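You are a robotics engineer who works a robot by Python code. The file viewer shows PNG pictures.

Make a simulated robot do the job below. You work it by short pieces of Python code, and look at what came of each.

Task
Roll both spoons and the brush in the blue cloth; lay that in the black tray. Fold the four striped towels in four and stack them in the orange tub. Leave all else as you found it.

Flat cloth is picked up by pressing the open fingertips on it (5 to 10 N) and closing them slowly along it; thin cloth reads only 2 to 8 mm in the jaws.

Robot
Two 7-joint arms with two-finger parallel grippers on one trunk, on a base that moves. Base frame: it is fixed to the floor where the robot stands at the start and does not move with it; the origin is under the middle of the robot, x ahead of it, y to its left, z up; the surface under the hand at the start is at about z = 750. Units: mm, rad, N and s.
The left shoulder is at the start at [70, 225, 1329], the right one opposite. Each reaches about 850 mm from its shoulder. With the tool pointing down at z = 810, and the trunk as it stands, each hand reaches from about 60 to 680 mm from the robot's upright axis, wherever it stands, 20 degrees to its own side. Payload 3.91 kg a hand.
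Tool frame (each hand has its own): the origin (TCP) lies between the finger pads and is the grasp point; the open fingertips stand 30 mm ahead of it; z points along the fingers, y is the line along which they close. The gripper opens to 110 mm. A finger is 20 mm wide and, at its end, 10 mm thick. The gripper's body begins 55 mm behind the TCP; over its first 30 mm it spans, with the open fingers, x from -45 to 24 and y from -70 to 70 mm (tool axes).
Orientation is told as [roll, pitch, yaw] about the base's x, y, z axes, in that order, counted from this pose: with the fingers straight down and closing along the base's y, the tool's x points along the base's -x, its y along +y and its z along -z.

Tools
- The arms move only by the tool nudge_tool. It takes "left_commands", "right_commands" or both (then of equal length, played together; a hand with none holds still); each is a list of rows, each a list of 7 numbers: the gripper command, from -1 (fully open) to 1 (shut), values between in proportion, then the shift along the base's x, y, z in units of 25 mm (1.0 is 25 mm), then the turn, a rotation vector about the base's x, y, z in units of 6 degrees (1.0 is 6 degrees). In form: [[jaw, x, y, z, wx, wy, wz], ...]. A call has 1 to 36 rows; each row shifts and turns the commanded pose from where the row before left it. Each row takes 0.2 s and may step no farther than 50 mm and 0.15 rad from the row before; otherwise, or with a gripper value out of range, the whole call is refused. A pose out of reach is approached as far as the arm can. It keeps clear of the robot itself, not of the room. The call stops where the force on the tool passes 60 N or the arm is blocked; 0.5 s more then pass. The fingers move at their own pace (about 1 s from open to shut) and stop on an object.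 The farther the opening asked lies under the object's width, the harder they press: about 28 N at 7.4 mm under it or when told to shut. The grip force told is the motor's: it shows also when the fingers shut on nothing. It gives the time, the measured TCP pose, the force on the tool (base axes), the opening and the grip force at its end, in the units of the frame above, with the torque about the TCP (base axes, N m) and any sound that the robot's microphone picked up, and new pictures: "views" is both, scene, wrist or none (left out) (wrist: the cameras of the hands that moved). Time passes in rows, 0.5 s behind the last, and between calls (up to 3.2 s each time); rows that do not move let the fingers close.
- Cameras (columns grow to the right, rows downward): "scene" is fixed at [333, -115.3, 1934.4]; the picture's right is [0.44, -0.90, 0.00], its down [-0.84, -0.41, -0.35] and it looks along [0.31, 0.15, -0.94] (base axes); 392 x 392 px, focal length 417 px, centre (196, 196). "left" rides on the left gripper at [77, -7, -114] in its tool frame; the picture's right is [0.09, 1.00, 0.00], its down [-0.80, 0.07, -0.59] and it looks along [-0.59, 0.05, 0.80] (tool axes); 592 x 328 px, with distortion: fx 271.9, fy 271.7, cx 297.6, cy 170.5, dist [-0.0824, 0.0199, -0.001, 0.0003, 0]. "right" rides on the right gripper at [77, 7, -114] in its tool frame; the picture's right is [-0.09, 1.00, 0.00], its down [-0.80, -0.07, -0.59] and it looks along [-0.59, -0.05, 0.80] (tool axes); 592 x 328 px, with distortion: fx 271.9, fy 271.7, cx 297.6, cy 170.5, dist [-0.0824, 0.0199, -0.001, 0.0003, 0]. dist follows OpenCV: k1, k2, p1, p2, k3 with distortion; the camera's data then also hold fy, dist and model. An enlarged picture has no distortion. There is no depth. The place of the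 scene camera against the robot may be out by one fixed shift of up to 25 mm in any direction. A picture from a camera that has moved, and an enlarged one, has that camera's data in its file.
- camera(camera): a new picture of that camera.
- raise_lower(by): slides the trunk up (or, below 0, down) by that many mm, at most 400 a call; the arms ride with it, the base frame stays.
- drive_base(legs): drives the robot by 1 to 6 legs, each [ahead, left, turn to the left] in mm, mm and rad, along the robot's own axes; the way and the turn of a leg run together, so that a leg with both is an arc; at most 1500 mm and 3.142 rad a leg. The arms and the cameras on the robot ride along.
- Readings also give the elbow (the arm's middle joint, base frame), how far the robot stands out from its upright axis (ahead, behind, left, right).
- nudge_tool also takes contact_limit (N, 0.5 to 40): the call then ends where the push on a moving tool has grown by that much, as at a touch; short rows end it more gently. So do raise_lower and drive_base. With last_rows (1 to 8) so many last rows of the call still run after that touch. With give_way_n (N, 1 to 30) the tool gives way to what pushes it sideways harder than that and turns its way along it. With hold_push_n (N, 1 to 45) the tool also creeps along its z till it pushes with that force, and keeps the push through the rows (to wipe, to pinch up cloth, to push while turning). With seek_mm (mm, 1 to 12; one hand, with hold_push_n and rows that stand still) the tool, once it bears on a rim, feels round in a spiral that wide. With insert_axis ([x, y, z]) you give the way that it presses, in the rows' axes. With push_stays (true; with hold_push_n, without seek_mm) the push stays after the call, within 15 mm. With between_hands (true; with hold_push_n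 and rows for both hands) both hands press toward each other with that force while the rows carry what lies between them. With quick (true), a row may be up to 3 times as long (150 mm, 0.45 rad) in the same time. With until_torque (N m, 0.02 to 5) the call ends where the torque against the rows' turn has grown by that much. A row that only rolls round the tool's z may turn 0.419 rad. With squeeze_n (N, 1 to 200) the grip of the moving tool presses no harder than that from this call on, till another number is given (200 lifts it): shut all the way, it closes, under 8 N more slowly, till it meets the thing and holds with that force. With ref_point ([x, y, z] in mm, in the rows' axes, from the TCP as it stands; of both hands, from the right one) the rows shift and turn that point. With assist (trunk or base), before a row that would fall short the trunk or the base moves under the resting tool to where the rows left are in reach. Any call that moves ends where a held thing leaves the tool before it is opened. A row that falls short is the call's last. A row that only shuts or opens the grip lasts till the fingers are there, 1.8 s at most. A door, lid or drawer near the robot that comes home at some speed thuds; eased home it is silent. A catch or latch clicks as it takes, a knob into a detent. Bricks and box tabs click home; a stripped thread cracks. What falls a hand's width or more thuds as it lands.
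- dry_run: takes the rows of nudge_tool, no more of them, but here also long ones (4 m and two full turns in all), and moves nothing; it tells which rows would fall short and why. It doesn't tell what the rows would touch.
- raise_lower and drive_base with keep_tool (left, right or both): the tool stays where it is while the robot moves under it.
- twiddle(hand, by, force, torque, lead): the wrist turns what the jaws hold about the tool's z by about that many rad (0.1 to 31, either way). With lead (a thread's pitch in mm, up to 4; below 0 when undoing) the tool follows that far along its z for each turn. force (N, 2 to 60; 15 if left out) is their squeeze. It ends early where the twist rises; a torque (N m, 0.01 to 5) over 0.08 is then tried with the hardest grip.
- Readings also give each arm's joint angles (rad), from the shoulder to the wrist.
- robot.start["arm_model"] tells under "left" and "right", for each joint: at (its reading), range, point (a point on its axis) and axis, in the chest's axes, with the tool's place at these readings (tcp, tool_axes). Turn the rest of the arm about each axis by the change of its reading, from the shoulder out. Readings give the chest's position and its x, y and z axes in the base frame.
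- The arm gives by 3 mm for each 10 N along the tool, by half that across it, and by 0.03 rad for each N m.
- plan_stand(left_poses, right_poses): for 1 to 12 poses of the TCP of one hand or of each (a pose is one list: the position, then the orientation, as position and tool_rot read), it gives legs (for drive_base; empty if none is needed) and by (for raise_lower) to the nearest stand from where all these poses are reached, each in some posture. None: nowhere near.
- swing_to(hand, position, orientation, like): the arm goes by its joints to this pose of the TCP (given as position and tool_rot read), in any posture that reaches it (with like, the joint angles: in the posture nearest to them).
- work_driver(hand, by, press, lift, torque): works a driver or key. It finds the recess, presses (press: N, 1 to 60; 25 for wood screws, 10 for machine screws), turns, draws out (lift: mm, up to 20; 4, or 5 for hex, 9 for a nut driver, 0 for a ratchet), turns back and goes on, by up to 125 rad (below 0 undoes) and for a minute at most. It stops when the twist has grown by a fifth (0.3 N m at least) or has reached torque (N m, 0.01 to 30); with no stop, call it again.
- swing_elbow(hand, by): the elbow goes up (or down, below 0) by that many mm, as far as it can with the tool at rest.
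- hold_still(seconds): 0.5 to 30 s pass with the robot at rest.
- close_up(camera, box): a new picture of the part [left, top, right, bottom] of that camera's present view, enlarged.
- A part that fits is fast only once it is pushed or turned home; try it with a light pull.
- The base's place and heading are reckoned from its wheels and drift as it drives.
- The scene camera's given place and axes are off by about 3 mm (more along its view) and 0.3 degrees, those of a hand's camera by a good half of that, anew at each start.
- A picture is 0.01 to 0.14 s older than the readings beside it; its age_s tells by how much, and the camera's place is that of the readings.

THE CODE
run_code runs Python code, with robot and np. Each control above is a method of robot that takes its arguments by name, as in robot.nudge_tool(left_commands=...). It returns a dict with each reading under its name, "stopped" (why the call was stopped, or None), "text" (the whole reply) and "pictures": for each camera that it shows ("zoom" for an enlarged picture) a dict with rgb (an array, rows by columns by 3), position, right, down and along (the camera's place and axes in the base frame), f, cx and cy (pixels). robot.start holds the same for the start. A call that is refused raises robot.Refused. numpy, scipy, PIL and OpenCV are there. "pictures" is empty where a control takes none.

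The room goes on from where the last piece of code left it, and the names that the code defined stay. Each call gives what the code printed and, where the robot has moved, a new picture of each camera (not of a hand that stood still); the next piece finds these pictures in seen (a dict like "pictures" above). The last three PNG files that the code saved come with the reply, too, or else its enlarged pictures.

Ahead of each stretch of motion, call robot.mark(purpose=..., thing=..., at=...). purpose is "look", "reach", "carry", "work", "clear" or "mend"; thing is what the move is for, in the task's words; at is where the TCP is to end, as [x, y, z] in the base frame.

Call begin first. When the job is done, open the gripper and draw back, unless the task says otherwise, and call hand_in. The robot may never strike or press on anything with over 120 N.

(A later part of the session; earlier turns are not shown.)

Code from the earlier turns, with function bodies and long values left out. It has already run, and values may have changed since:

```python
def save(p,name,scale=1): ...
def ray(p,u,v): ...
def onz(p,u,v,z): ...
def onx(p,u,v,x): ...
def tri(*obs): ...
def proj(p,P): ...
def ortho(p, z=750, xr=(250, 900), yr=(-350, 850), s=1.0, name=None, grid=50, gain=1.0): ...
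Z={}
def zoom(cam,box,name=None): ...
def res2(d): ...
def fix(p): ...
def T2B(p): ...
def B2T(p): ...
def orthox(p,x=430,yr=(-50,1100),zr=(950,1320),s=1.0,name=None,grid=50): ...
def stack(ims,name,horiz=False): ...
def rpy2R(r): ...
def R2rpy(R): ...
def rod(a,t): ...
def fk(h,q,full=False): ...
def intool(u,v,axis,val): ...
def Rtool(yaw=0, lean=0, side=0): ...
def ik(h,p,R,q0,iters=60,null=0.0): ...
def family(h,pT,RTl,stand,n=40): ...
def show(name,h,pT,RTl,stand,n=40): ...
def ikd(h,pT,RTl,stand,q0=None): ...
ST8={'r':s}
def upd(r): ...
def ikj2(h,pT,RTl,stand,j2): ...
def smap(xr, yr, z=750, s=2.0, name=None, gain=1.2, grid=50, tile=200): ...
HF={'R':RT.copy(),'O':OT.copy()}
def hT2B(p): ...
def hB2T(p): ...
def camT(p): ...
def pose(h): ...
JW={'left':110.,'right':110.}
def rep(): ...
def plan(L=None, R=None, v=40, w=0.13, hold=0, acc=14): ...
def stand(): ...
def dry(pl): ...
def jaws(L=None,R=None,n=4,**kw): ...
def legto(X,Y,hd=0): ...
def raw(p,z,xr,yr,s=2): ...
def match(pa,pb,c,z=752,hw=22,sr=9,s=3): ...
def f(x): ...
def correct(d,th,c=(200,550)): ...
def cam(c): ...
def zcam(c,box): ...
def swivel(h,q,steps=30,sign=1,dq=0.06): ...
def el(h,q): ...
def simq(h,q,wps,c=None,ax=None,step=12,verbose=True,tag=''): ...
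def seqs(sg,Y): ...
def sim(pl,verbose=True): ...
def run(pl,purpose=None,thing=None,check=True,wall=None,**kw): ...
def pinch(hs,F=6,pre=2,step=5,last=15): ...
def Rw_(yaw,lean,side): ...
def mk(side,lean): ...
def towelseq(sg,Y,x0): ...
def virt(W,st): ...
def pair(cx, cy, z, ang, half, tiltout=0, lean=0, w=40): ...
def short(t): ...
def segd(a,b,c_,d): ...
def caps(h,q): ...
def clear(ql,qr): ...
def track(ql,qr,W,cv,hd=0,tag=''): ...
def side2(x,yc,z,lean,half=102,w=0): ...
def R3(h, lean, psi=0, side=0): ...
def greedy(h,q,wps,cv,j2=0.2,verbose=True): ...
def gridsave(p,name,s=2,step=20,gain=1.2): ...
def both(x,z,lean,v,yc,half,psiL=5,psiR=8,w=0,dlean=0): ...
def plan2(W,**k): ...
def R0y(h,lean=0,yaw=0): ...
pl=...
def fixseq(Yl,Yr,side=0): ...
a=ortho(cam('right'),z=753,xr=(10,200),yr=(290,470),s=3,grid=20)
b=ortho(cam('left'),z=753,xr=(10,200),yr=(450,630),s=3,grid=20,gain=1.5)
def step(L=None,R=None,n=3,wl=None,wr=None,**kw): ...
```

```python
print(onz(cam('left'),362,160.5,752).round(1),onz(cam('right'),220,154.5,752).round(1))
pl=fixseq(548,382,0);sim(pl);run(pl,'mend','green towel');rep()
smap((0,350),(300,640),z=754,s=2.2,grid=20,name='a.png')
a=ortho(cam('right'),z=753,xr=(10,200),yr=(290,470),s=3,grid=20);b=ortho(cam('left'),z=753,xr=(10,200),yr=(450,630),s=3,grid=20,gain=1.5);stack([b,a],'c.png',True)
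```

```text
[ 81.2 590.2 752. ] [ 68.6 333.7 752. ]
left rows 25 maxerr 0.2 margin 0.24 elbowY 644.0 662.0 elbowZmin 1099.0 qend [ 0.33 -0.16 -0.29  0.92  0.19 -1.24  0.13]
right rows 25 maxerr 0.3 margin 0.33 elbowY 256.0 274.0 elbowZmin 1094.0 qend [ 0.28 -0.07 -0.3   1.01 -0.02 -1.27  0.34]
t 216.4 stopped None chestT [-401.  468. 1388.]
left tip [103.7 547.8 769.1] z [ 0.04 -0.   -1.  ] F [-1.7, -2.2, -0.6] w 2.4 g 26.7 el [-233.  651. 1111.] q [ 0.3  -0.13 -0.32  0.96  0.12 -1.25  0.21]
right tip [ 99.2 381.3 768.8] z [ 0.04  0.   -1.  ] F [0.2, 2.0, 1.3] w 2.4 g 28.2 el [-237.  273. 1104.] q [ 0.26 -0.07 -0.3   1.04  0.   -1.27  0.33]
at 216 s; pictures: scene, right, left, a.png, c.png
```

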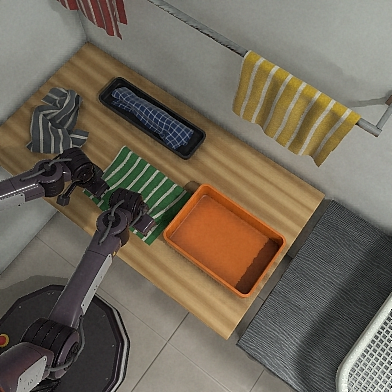

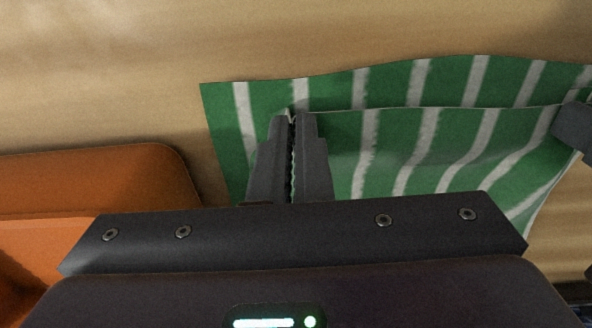

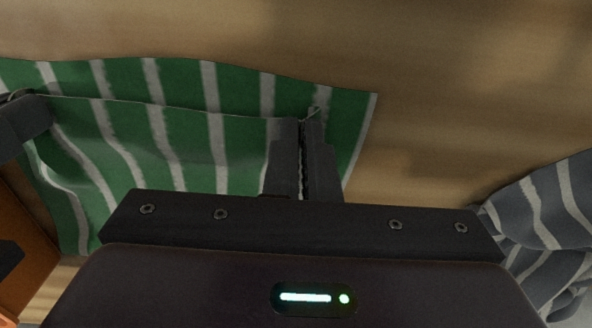

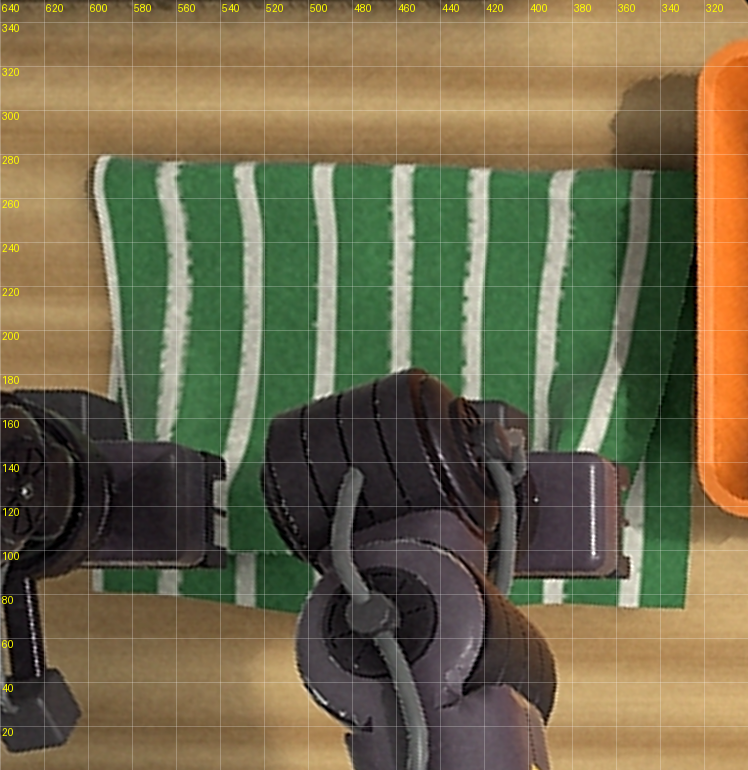

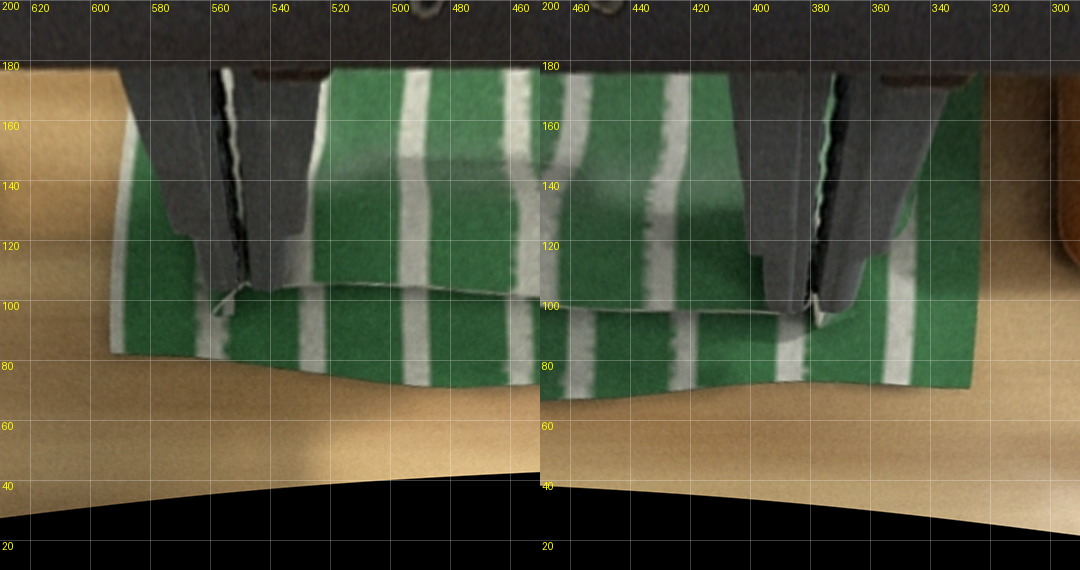

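```python
run(plan(L=[((90,547,761),Rtool(0,0),0)],R=[((83,382,761),Rtool(0,0),0)],v=8),'mend','green towel')
save(zoom('left',[170,50,430,200]),'a.png',1.2)
robot.mark(purpose='clear',thing='green towel',at=hT2B([85,465,791]).round().tolist())
jaws(L=[20,40,44,44],R=[20,40,44,44]);rep()
save(zoom('left',[170,50,430,200]),'b.png',1.4);save(zoom('right',[170,50,430,200]),'c.png',1.4)
```

```text
t 219.6 stopped None chestT [-401.  468. 1388.]
left tip [ 89.8 548.5 760.6] z [-0.01  0.   -1.  ] F [-0.2, 0.7, 1.0] w 44.4 g 0.1 el [-233.  649. 1110.] q [ 0.3  -0.14 -0.31  0.94  0.12 -1.26  0.21]
right tip [ 82.6 379.9 761. ] z [-0. -0. -1.] F [-1.2, -0.8, 2.1] w 44.4 g 0.1 el [-243.  274. 1102.] q [ 0.24 -0.07 -0.29  1.04 -0.   -1.29  0.32]
at 220 s; pictures: scene, right, left, a.png, b.png, c.png
```

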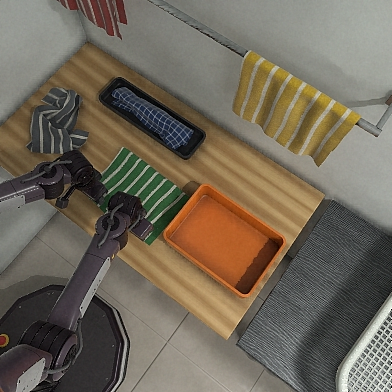

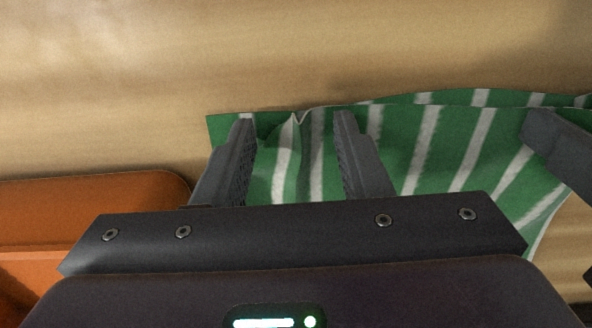

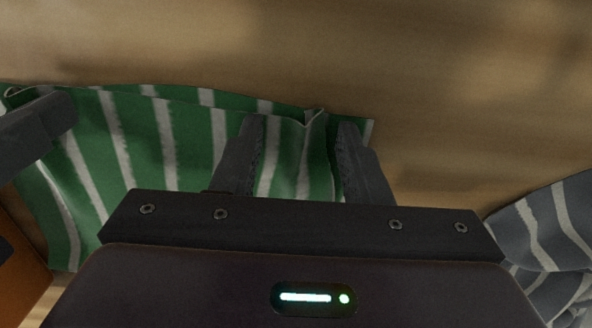

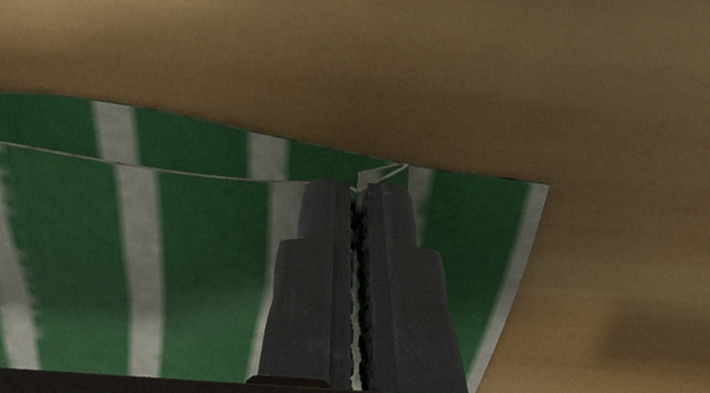

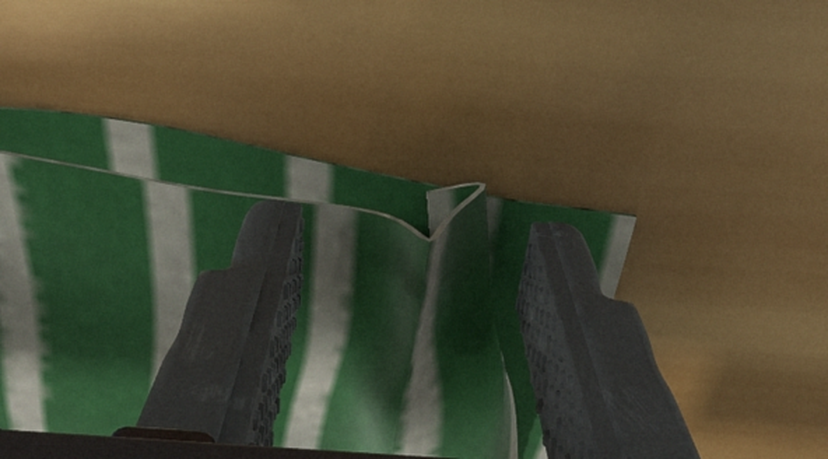

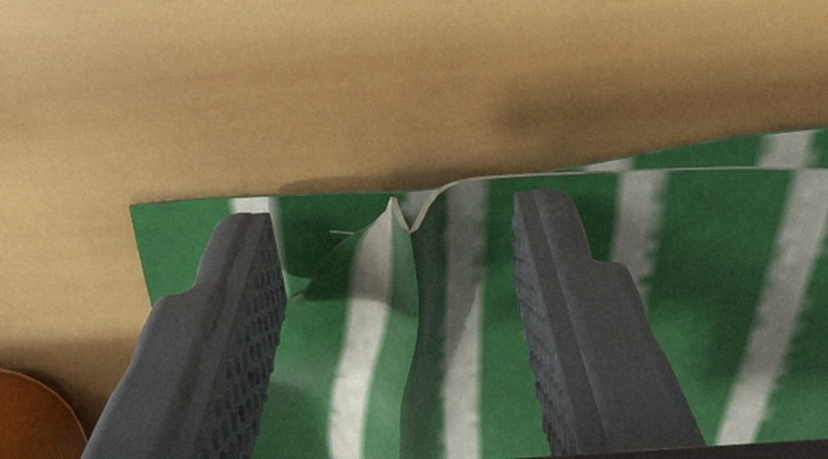

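```python
c,_=stand();sh=np.array([c[0]+168,c[1]-452,0])
def inl(yc,xn,xf,z,w=44): return ((xn,yc,z),Rtool(0,0),w),((xf,yc,z),Rtool(180,0),w)
wl,wr=inl(458,90,263,812)
for mid in [(70,370,835),(40,380,850)]:
    Lw=[((85,550,795),None,44),((-40,540,815),Rtool(0,0),44),(np.array(wl[0])+sh,wl[1],44)]
    Rw=[((82,378,795),Rtool(8,0),44),(mid,Rtool(95,0,-4),44),(np.array(wr[0])+sh,wr[1],44)]
    pl=plan(L=Lw,R=Rw,v=45,w=0.145);sim(pl);print(dry(pl)[:400])
```

```text
left rows 25 maxerr 0.4 margin 0.26 elbowY 648.0 728.0 elbowZmin 1087.0 qend [-0.19  0.17 -0.89  1.71  0.39 -1.45  0.5 ]
right rows 25 maxerr 0.4 margin 0.32 elbowY 233.0 275.0 elbowZmin 1099.0 qend [ 0.48  0.05 -0.77  1.06 -1.13 -1.16 -1.34]
every row is in reach
left rows 25 maxerr 0.4 margin 0.26 elbowY 648.0 728.0 elbowZmin 1087.0 qend [-0.19  0.17 -0.89  1.71  0.39 -1.45  0.5 ]
right rows 25 maxerr 0.4 margin 0.31 elbowY 240.0 275.0 elbowZmin 1094.0 qend [ 0.46  0.05 -0.74  1.07 -1.11 -1.19 -1.37]
every row is in reach
at 220 s; pictures: scene
```

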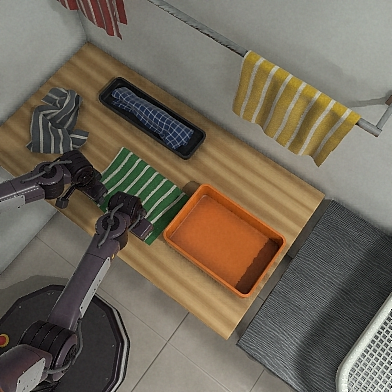

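```python
Lw=[((85,550,795),None,44),((-40,540,815),Rtool(0,0),44),(np.array(wl[0])+sh,wl[1],44)]
Rw=[((82,378,795),Rtool(8,0),44),((70,370,835),Rtool(95,0,-4),44),(np.array(wr[0])+sh,wr[1],44)]
pl=plan(L=Lw,R=Rw,v=45,w=0.145);run(pl,'reach','green towel')
Z['g1']=None;smap((20,320),(300,640),z=754,s=2.6,grid=20,name='a.png');Z['g1']=ST8['zs']
robot.mark(purpose='reach',thing='green towel',at=hT2B([263,458,842]).round().tolist())
r=upd(robot.drive_base(legs=[legto(-171,452)]));rep()
a=ortho(cam('right'),z=754,xr=(20,320),yr=(300,640),s=1.8,grid=20);b=ortho(cam('left'),z=754,xr=(20,320),yr=(300,640),s=1.8,grid=20,gain=1.5);stack([b,a],'c.png',True)
```

```text
t 227.6 stopped None chestT [-162.  449. 1388.]
left tip [ 96.7 449.2 812. ] z [-0.    0.01 -1.  ] F [-0.2, 0.3, 0.5] w 44.4 g 0.0 el [-138.  712. 1092.] q [-0.18  0.18 -0.91  1.71  0.39 -1.46  0.52]
right tip [269.8 445.5 811.6] z [-0.  0. -1.] F [-1.3, -1.3, 1.1] w 44.4 g 0.1 el [  54.  221. 1128.] q [ 0.48  0.05 -0.77  1.07 -1.14 -1.16 -1.32]
at 228 s; pictures: scene, right, left, a.png, c.png
```

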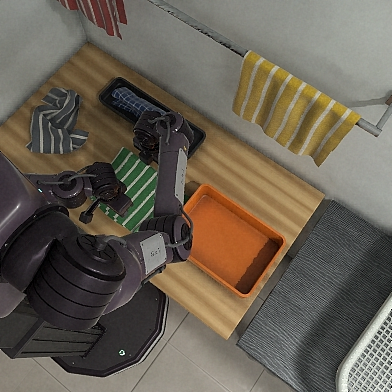

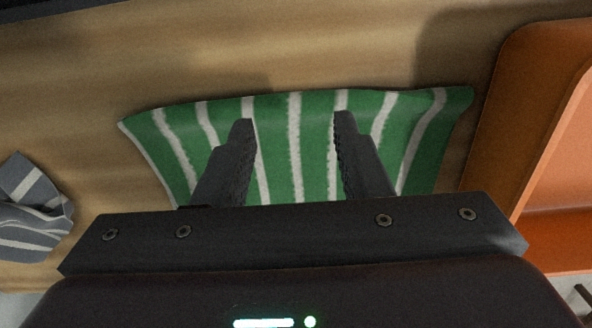

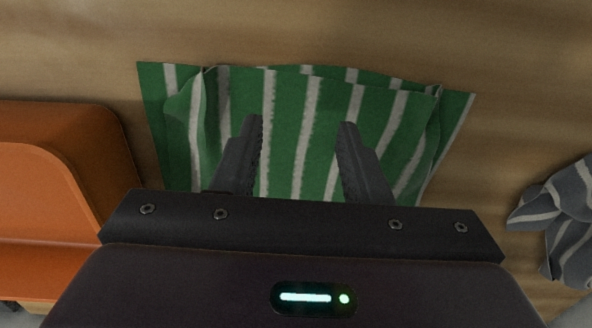

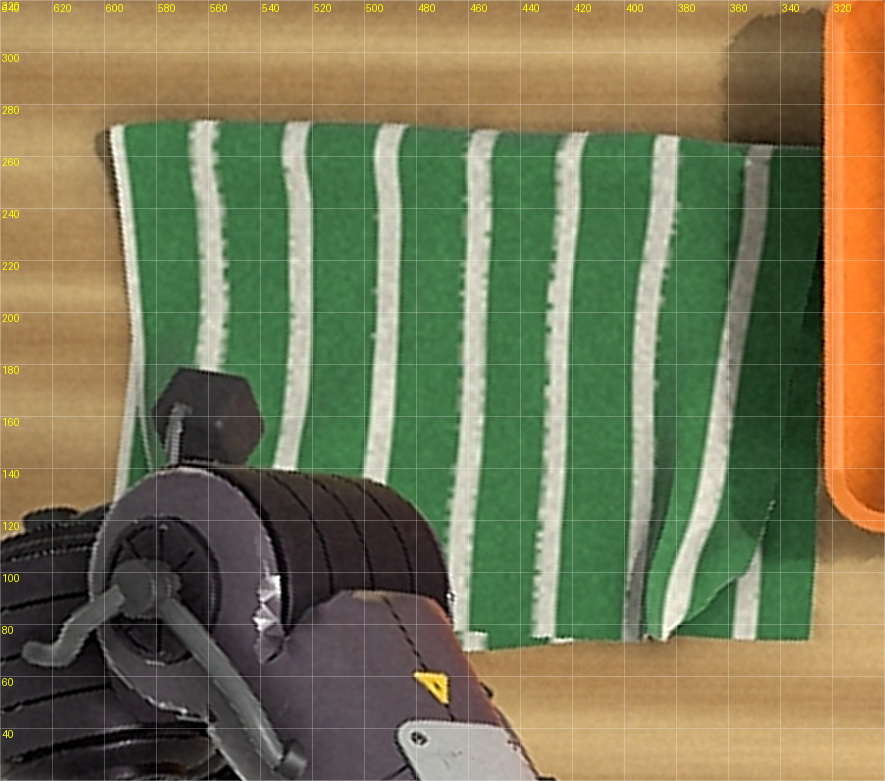

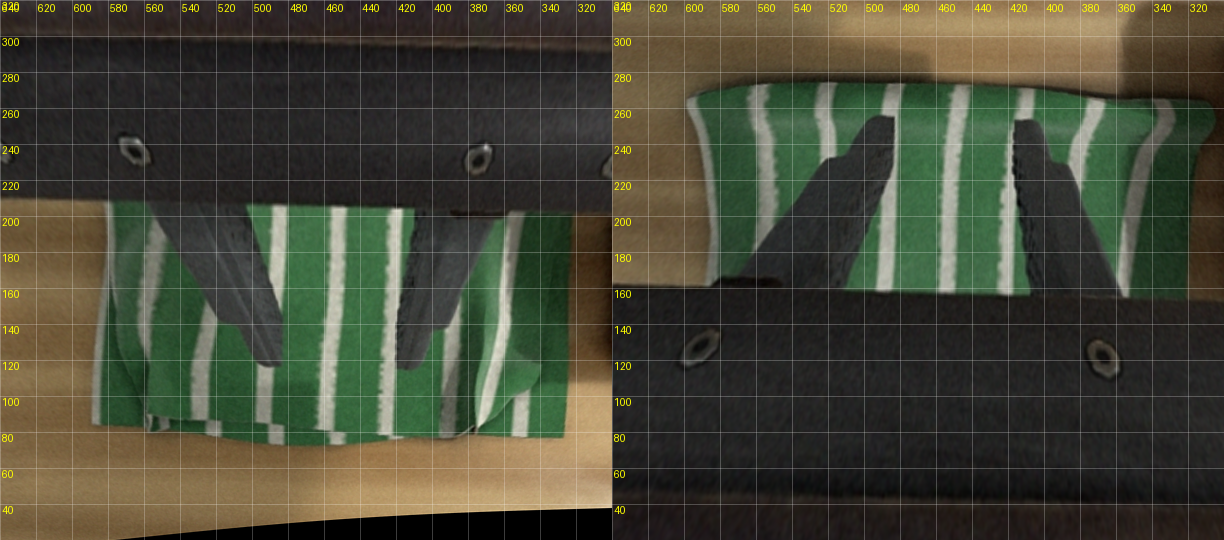

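```python
correct((4,-4),0)
pl=plan(L=[((90,461,775),Rtool(0,0),42),((90,461,755),None,42,10)],R=[((258,455,775),Rtool(180,0),42),((258,455,755),None,42,10)],v=20)
sim(pl);run(pl,'reach','green towel')
r=pinch(['left','right'],F=7);rep()
save(zoom('left',[120,20,480,220]),'b.png',1.6);save(zoom('right',[110,20,470,220]),'c.png',1.6)
```

```text
left rows 5 maxerr 0.4 margin 0.5 elbowY 695.0 713.0 elbowZmin 1092.0 qend [-0.23  0.1  -0.8   1.53  0.33 -1.28  0.49]
right rows 5 maxerr 0.1 margin 0.34 elbowY 226.0 233.0 elbowZmin 1130.0 qend [ 0.52  0.03 -0.94  0.88 -0.87 -0.99 -1.5 ]
t 236.6 stopped None chestT [-168.  453. 1388.]
left tip [ 90.  460.3 753.4] z [ 0.01 -0.01 -1.  ] F [1.2, 0.1, 6.1] w 3.6 g 27.7 el [-155.  696. 1093.] q [-0.23  0.11 -0.8   1.53  0.33 -1.27  0.49]
right tip [258.1 455.  751.9] z [ 0.  0. -1.] F [-0.9, -0.3, 9.3] w 8.8 g 12.9 el [  57.  233. 1133.] q [ 0.52  0.04 -0.96  0.88 -0.87 -0.98 -1.49]
at 237 s; pictures: scene, right, left, b.png, c.png
```

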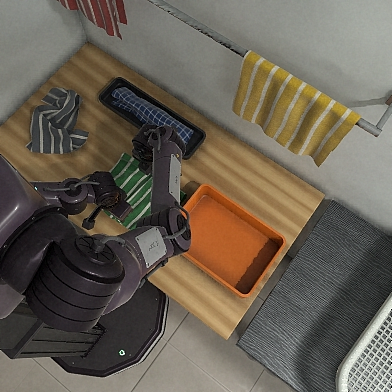

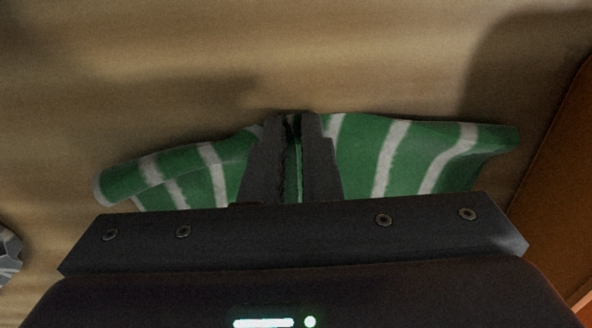

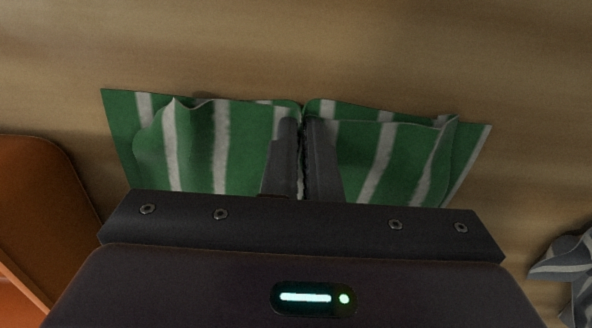

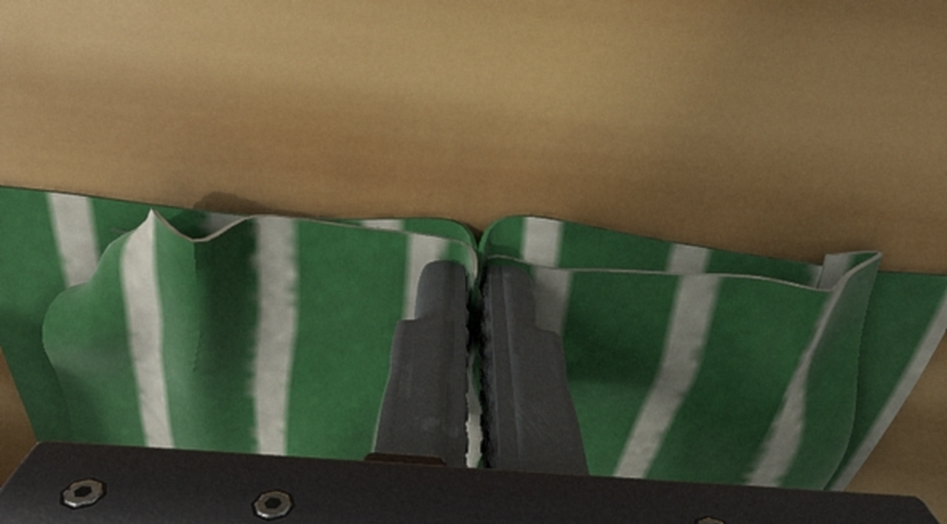

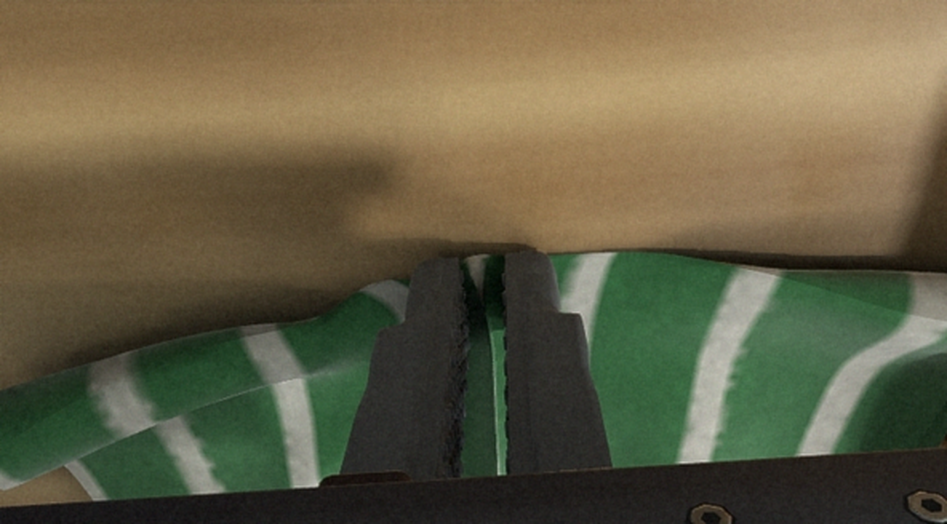

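```python
r=jaws(R=0,n=3);rep()
if r['right_gripper_width']<7:
    pl=plan(L=[((90,460,800),None,0)],R=[((258,455,799),None,0)],v=12)
    run(pl,'work','green towel');rep()
save(zoom('left',[120,20,480,220]),'b.png',1.6);save(zoom('right',[110,20,470,220]),'c.png',1.6)
```

```text
t 237.5 stopped None chestT [-169.  453. 1388.]
left tip [ 90.  460.3 753.3] z [ 0.01 -0.01 -1.  ] F [0.9, -0.2, 6.7] w 3.6 g 27.6 el [-155.  696. 1093.] q [-0.23  0.1  -0.8   1.53  0.33 -1.27  0.49]
right tip [258.1 455.  751.9] z [ 0.  0. -1.] F [-0.4, -0.2, 8.2] w 8.8 g 12.4 el [  57.  233. 1133.] q [ 0.52  0.04 -0.96  0.87 -0.87 -0.98 -1.49]
at 238 s; pictures: scene, b.png, c.png
```

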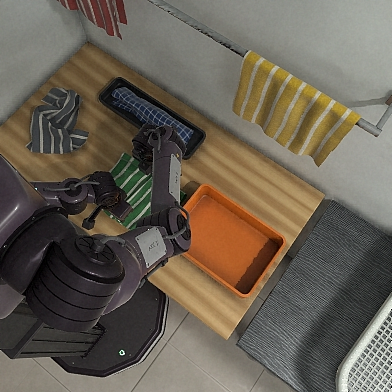

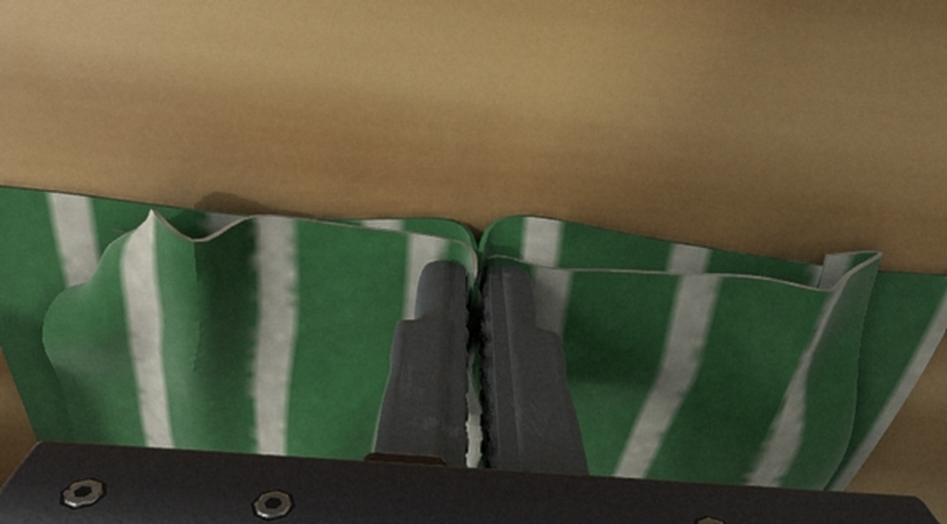

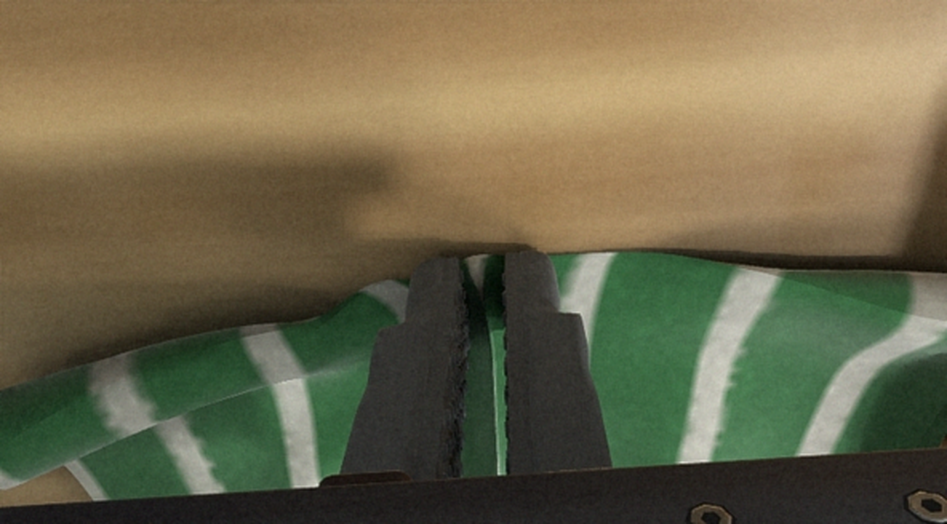

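```python
r=step(R=(0,0,1.6),n=3);rep()
save(zoom('right',[110,20,470,220]),'c.png',1.6)
```

```text
t 238.5 stopped None chestT [-168.  453. 1388.]
left tip [ 90.  460.3 753.3] z [ 0.   -0.01 -1.  ] F [0.4, 0.3, 6.8] w 3.6 g 28.2 el [-156.  695. 1093.] q [-0.23  0.11 -0.8   1.53  0.33 -1.27  0.49]
right tip [257.5 455.1 752.2] z [ 0.  0. -1.] F [0.8, -1.3, 3.1] w 8.4 g 12.5 el [  56.  232. 1132.] q [ 0.52  0.04 -0.96  0.88 -0.87 -0.99 -1.48]
at 239 s; pictures: scene, c.png
```

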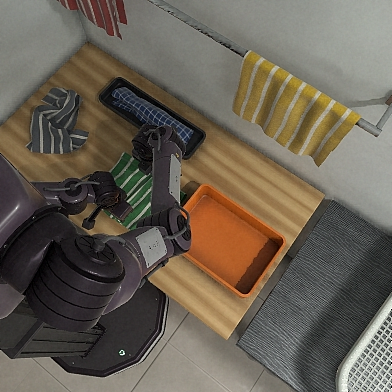

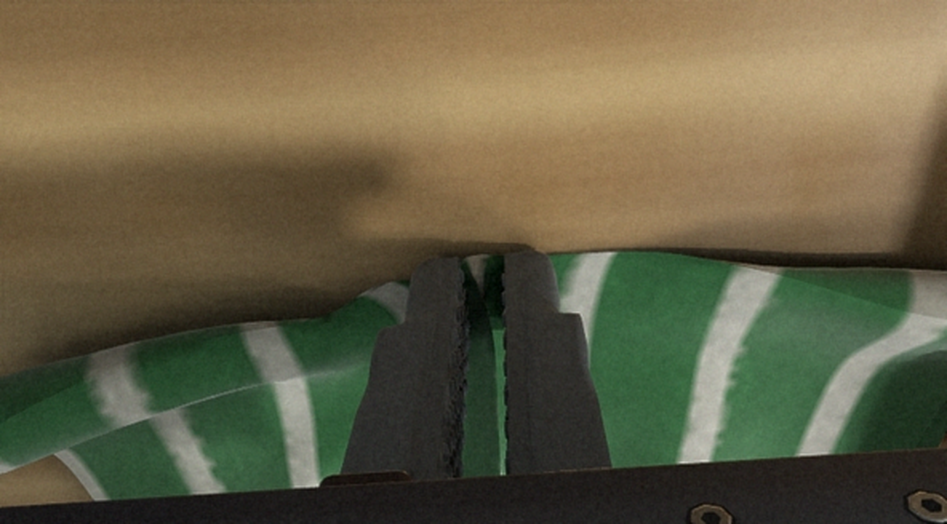

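```python
pl=plan(L=[((90,460,757),None,0,1.5),((90,460,780),None,0,6)],R=[((257.5,455,756),None,0,1.5),((257.5,455,779),None,0,6)])
run(pl,'work','green towel');rep()
save(zoom('left',[120,20,480,220]),'b.png',1.6);save(zoom('right',[110,20,470,220]),'c.png',1.6)
```

```text
t 240.5 stopped None chestT [-167.  453. 1388.]
left tip [ 89.  460.6 777.3] z [ 0. -0. -1.] F [1.4, 0.5, -0.5] w 3.6 g 28.0 el [-155.  706. 1094.] q [-0.23  0.14 -0.84  1.62  0.36 -1.34  0.49]
right tip [257.4 455.  778.3] z [-0. -0. -1.] F [-1.4, -0.1, 1.5] w 2.0 g 27.8 el [  53.  225. 1130.] q [ 0.5   0.06 -0.9   0.98 -0.99 -1.06 -1.4 ]
at 241 s; pictures: scene, right, left, b.png, c.png
```

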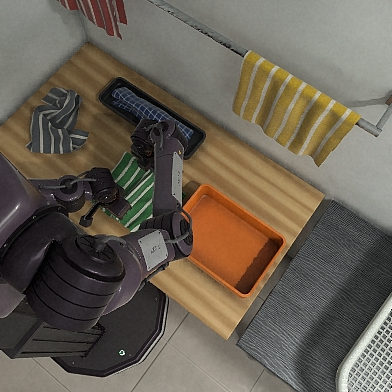

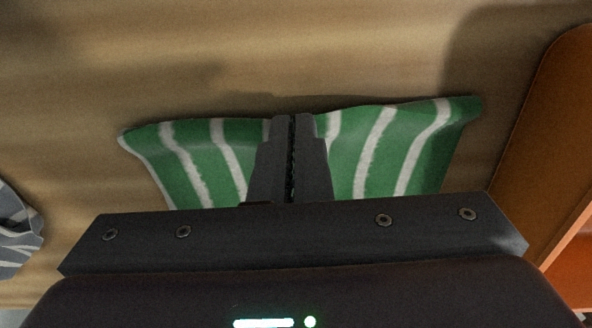

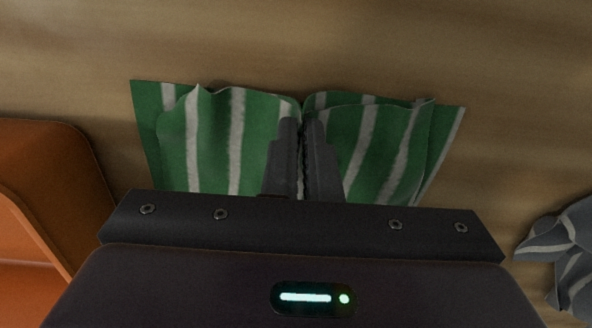

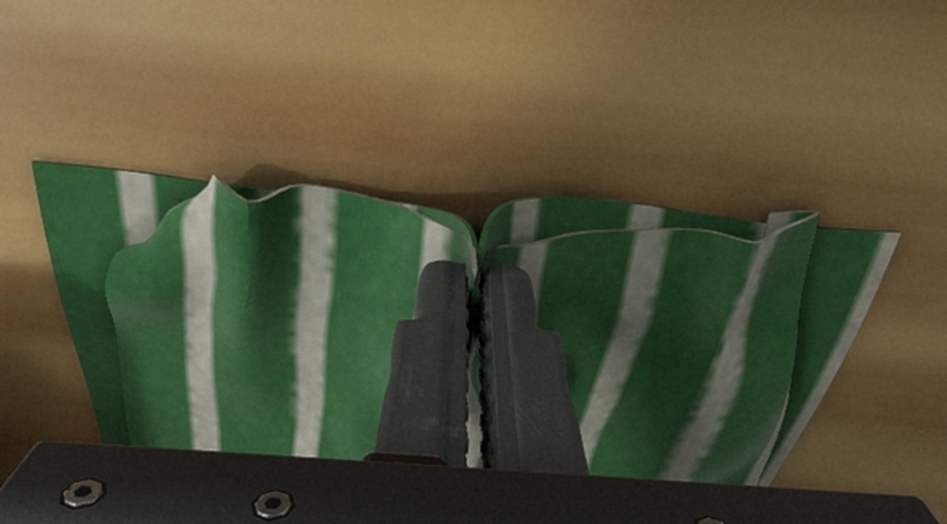

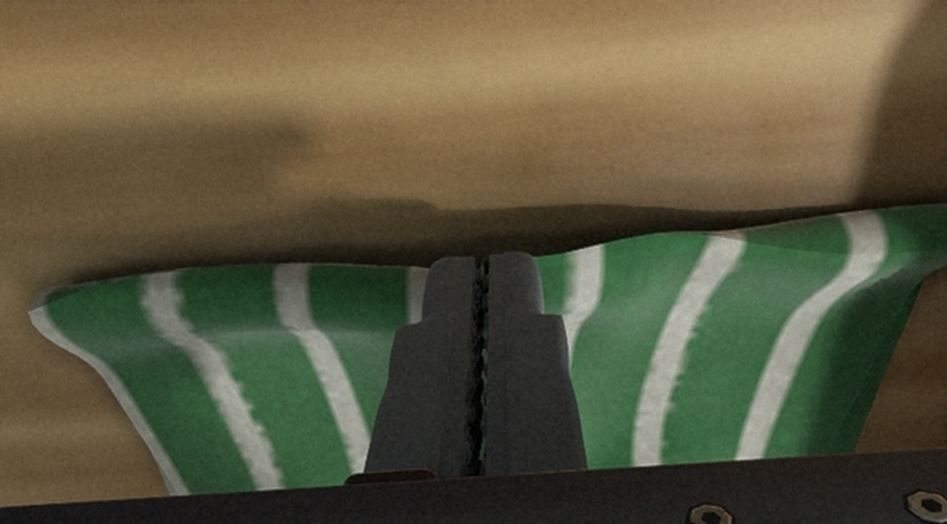

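```python
def pr(cx,cy,z,ang,half,lean=0,w=0,v=None,tilt=0):
    a,b=pair(cx,cy,z,ang,half,tilt,lean,w)
    return (a+(v,),b+(v,)) if v else (a,b)
W=[pr(174,458,850,88,84),pr(185,458,915,65,84,3),pr(225,455,945,25,84,8),pr(265,452,950,0,84,10)]
pl=plan2(W,v=26,w=0.12);sim(pl);print(dry(pl))
```

```text
left rows 18 maxerr 0.4 margin 0.23 elbowY 687.0 756.0 elbowZmin 1087.0 qend [-0.02  0.05 -0.39  1.89 -0.21 -1.69 -0.97]
right rows 18 maxerr 0.4 margin 0.0 elbowY 226.0 329.0 elbowZmin 1094.0 qend [ 0.02 -0.18 -0.09  1.79 -1.16 -1.78 -0.36]
every row is in reach
at 241 s; pictures: scene
```

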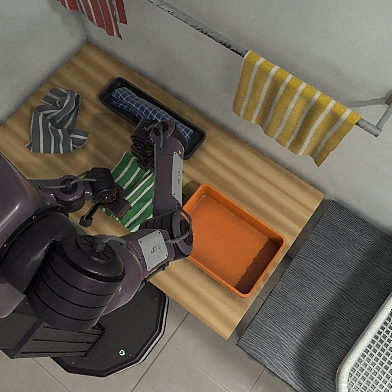

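```python
W2=W+[pr(275,452,875,0,84,8),pr(168,452,768,0,84,15)]
print(dry(plan2(W2,v=45,w=0.15)))
run(pl,'carry','green towel');rep()
save(zoom('left',[170,0,430,170]),'b.png',1.6);save(zoom('right',[160,0,420,170]),'c.png',1.6)
```

```text
every row is in reach
t 247.7 stopped None chestT [-166.  454. 1388.]
left tip [264.8 535.7 949.3] z [ 0.17  0.   -0.98] F [0.6, -0.6, -0.3] w 3.6 g 27.8 el [ 179.  790. 1370.] q [ 1.54  0.44 -2.04  1.83 -1.08 -0.32  1.36]
right tip [265.8 367.7 950. ] z [ 0.17 -0.   -0.98] F [-0.3, 0.4, 1.0] w 2.0 g 27.9 el [ -92.  214. 1088.] q [-0.03  0.07 -0.41  1.91 -0.16 -1.69 -1.  ]
at 248 s; pictures: scene, right, left, b.png, c.png
```

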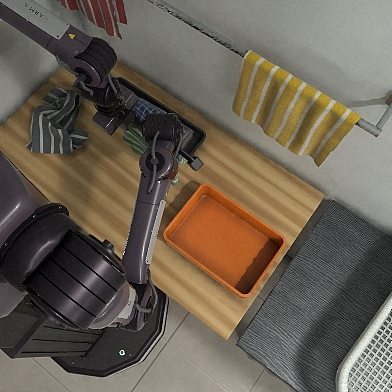

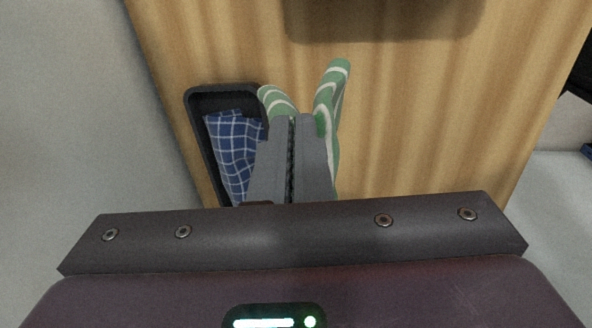

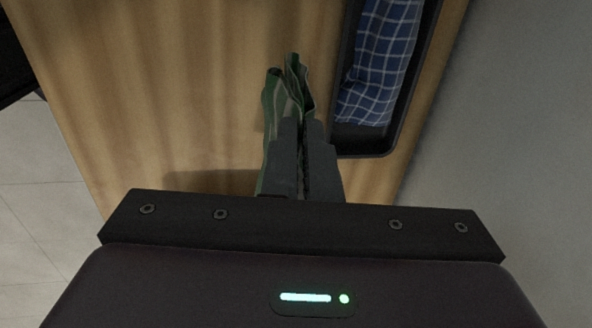

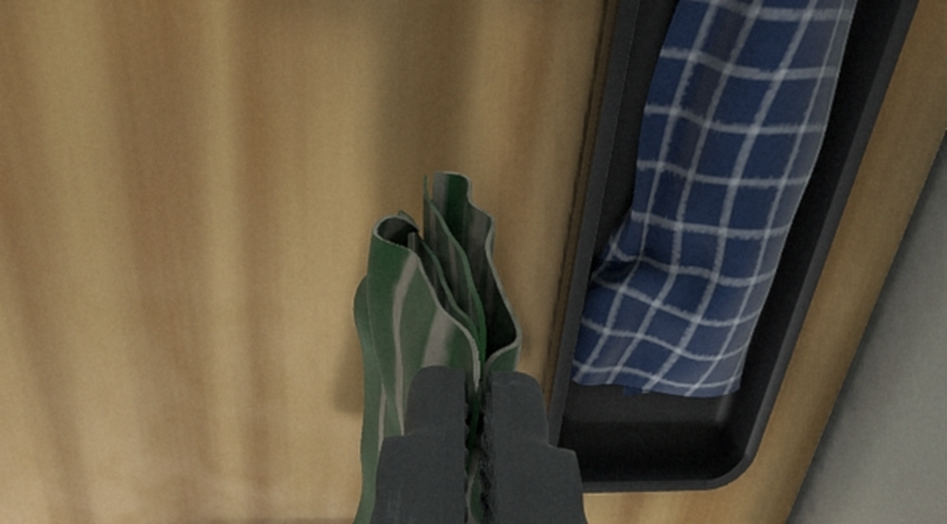

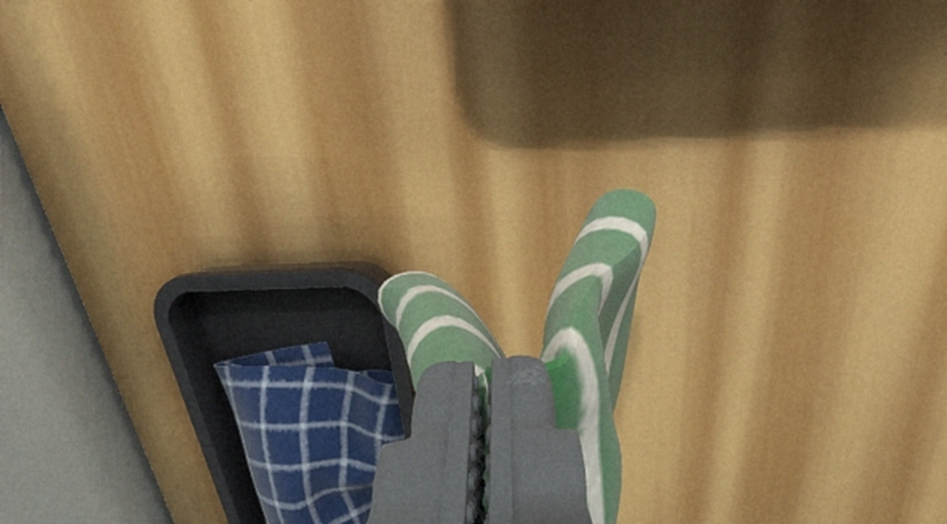

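```python
ortho(Z['ref'],z=822,xr=(80,340),yr=(0,340),s=2.5,grid=20,name='a.png')
W=[pr(345,452,935,0,84,14)]
pl=plan2(W,v=22);sim(pl);run(pl,'carry','green towel')
robot.mark(purpose='carry',thing='green towel',at=hT2B([345,81,965]).round().tolist())
r=upd(robot.drive_base(legs=[legto(-172,168)]));rep()
a=ortho(cam('right'),z=822,xr=(80,400),yr=(-10,170),s=2.5,grid=20);b=ortho(cam('left'),z=822,xr=(80,400),yr=(160,340),s=2.5,grid=20,gain=1.5);stack([b,a],'c.png',True)
```

```text
left rows 5 maxerr 0.2 margin 0.39 elbowY 770.0 789.0 elbowZmin 1362.0 qend [ 1.51  0.37 -2.06  1.55 -0.97 -0.27  1.17]
right rows 5 maxerr 0.1 margin 0.32 elbowY 217.0 226.0 elbowZmin 1088.0 qend [ 0.17  0.03 -0.38  1.64 -0.17 -1.55 -1.03]
t 252.0 stopped None chestT [-164.  175. 1388.]
left tip [345.8 258.  935.4] z [ 0.24 -0.01 -0.97] F [-0.9, -0.3, -0.5] w 3.6 g 27.3 el [ 184.  494. 1361.] q [ 1.5   0.39 -2.04  1.58 -0.98 -0.29  1.17]
right tip [346.5  89.7 935.3] z [ 0.24  0.   -0.97] F [-0.4, 0.5, 0.7] w 2.0 g 28.4 el [ -35.  -58. 1094.] q [ 0.15  0.04 -0.38  1.66 -0.18 -1.56 -1.02]
at 253 s; pictures: scene, right, left, a.png, c.png
```

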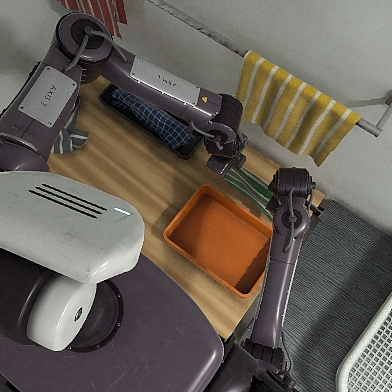

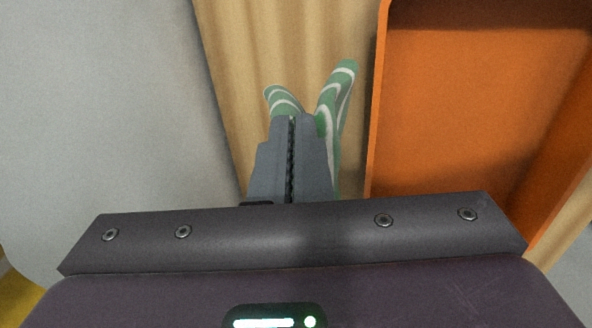

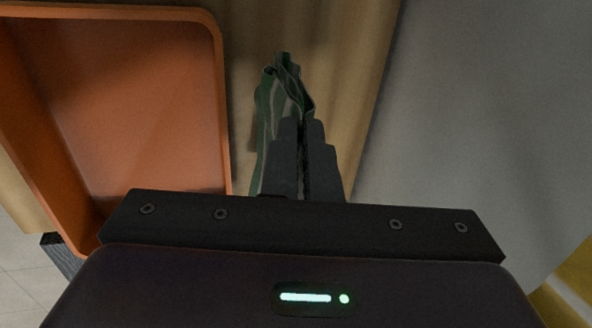

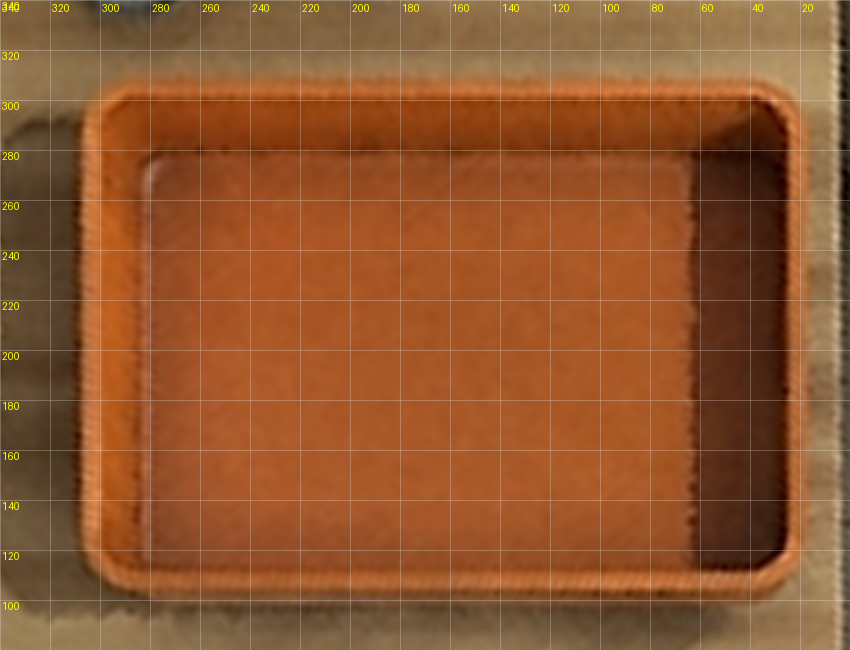

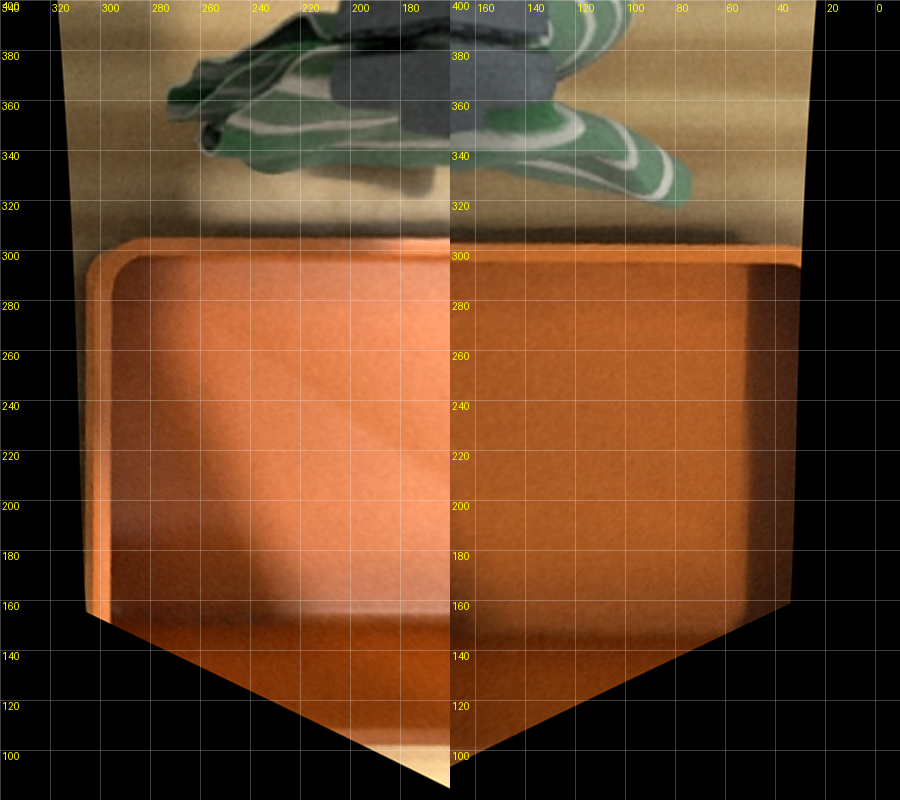

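```python
correct((-4,-4),0,c=(300,200))
yc=165
W=[pr(338,yc+4,897,0,84,12),pr(290,yc,868,0,84,12),pr(240,yc,835,0,84,13),pr(195,yc,798,0,84,14),pr(172,yc,772,0,84,14,v=9)]
pl=plan2(W,v=16);sim(pl);run(pl,'carry','green towel');rep()
save(zoom('left',[170,0,520,200]),'b.png',1.6);save(zoom('right',[70,0,420,200]),'c.png',1.6)
smap((80,340),(0,340),z=760,s=2.4,grid=20,name='a.png')
```

```text
left rows 18 maxerr 0.4 margin 0.3 elbowY 472.0 500.0 elbowZmin 1248.0 qend [ 1.12  0.28 -2.27  1.6  -0.66 -0.69  1.23]
right rows 18 maxerr 0.3 margin 0.43 elbowY -143.0 -49.0 elbowZmin 1090.0 qend [-0.19  0.37 -0.73  1.67  0.08 -1.1  -0.85]
t 257.6 stopped None chestT [-162.  174. 1388.]
left tip [172.2 246.3 772.8] z [ 0.24  0.   -0.97] F [-0.3, -0.8, 0.3] w 3.6 g 27.9 el [ 156.  479. 1242.] q [ 1.08  0.32 -2.21  1.61 -0.67 -0.72  1.18]
right tip [171.5  77.5 772.1] z [ 0.24  0.   -0.97] F [0.6, 0.6, 2.9] w 2.0 g 28.4 el [-137. -149. 1107.] q [-0.2   0.38 -0.74  1.68  0.09 -1.1  -0.84]
at 258 s; pictures: scene, right, left, b.png, c.png, a.png
```

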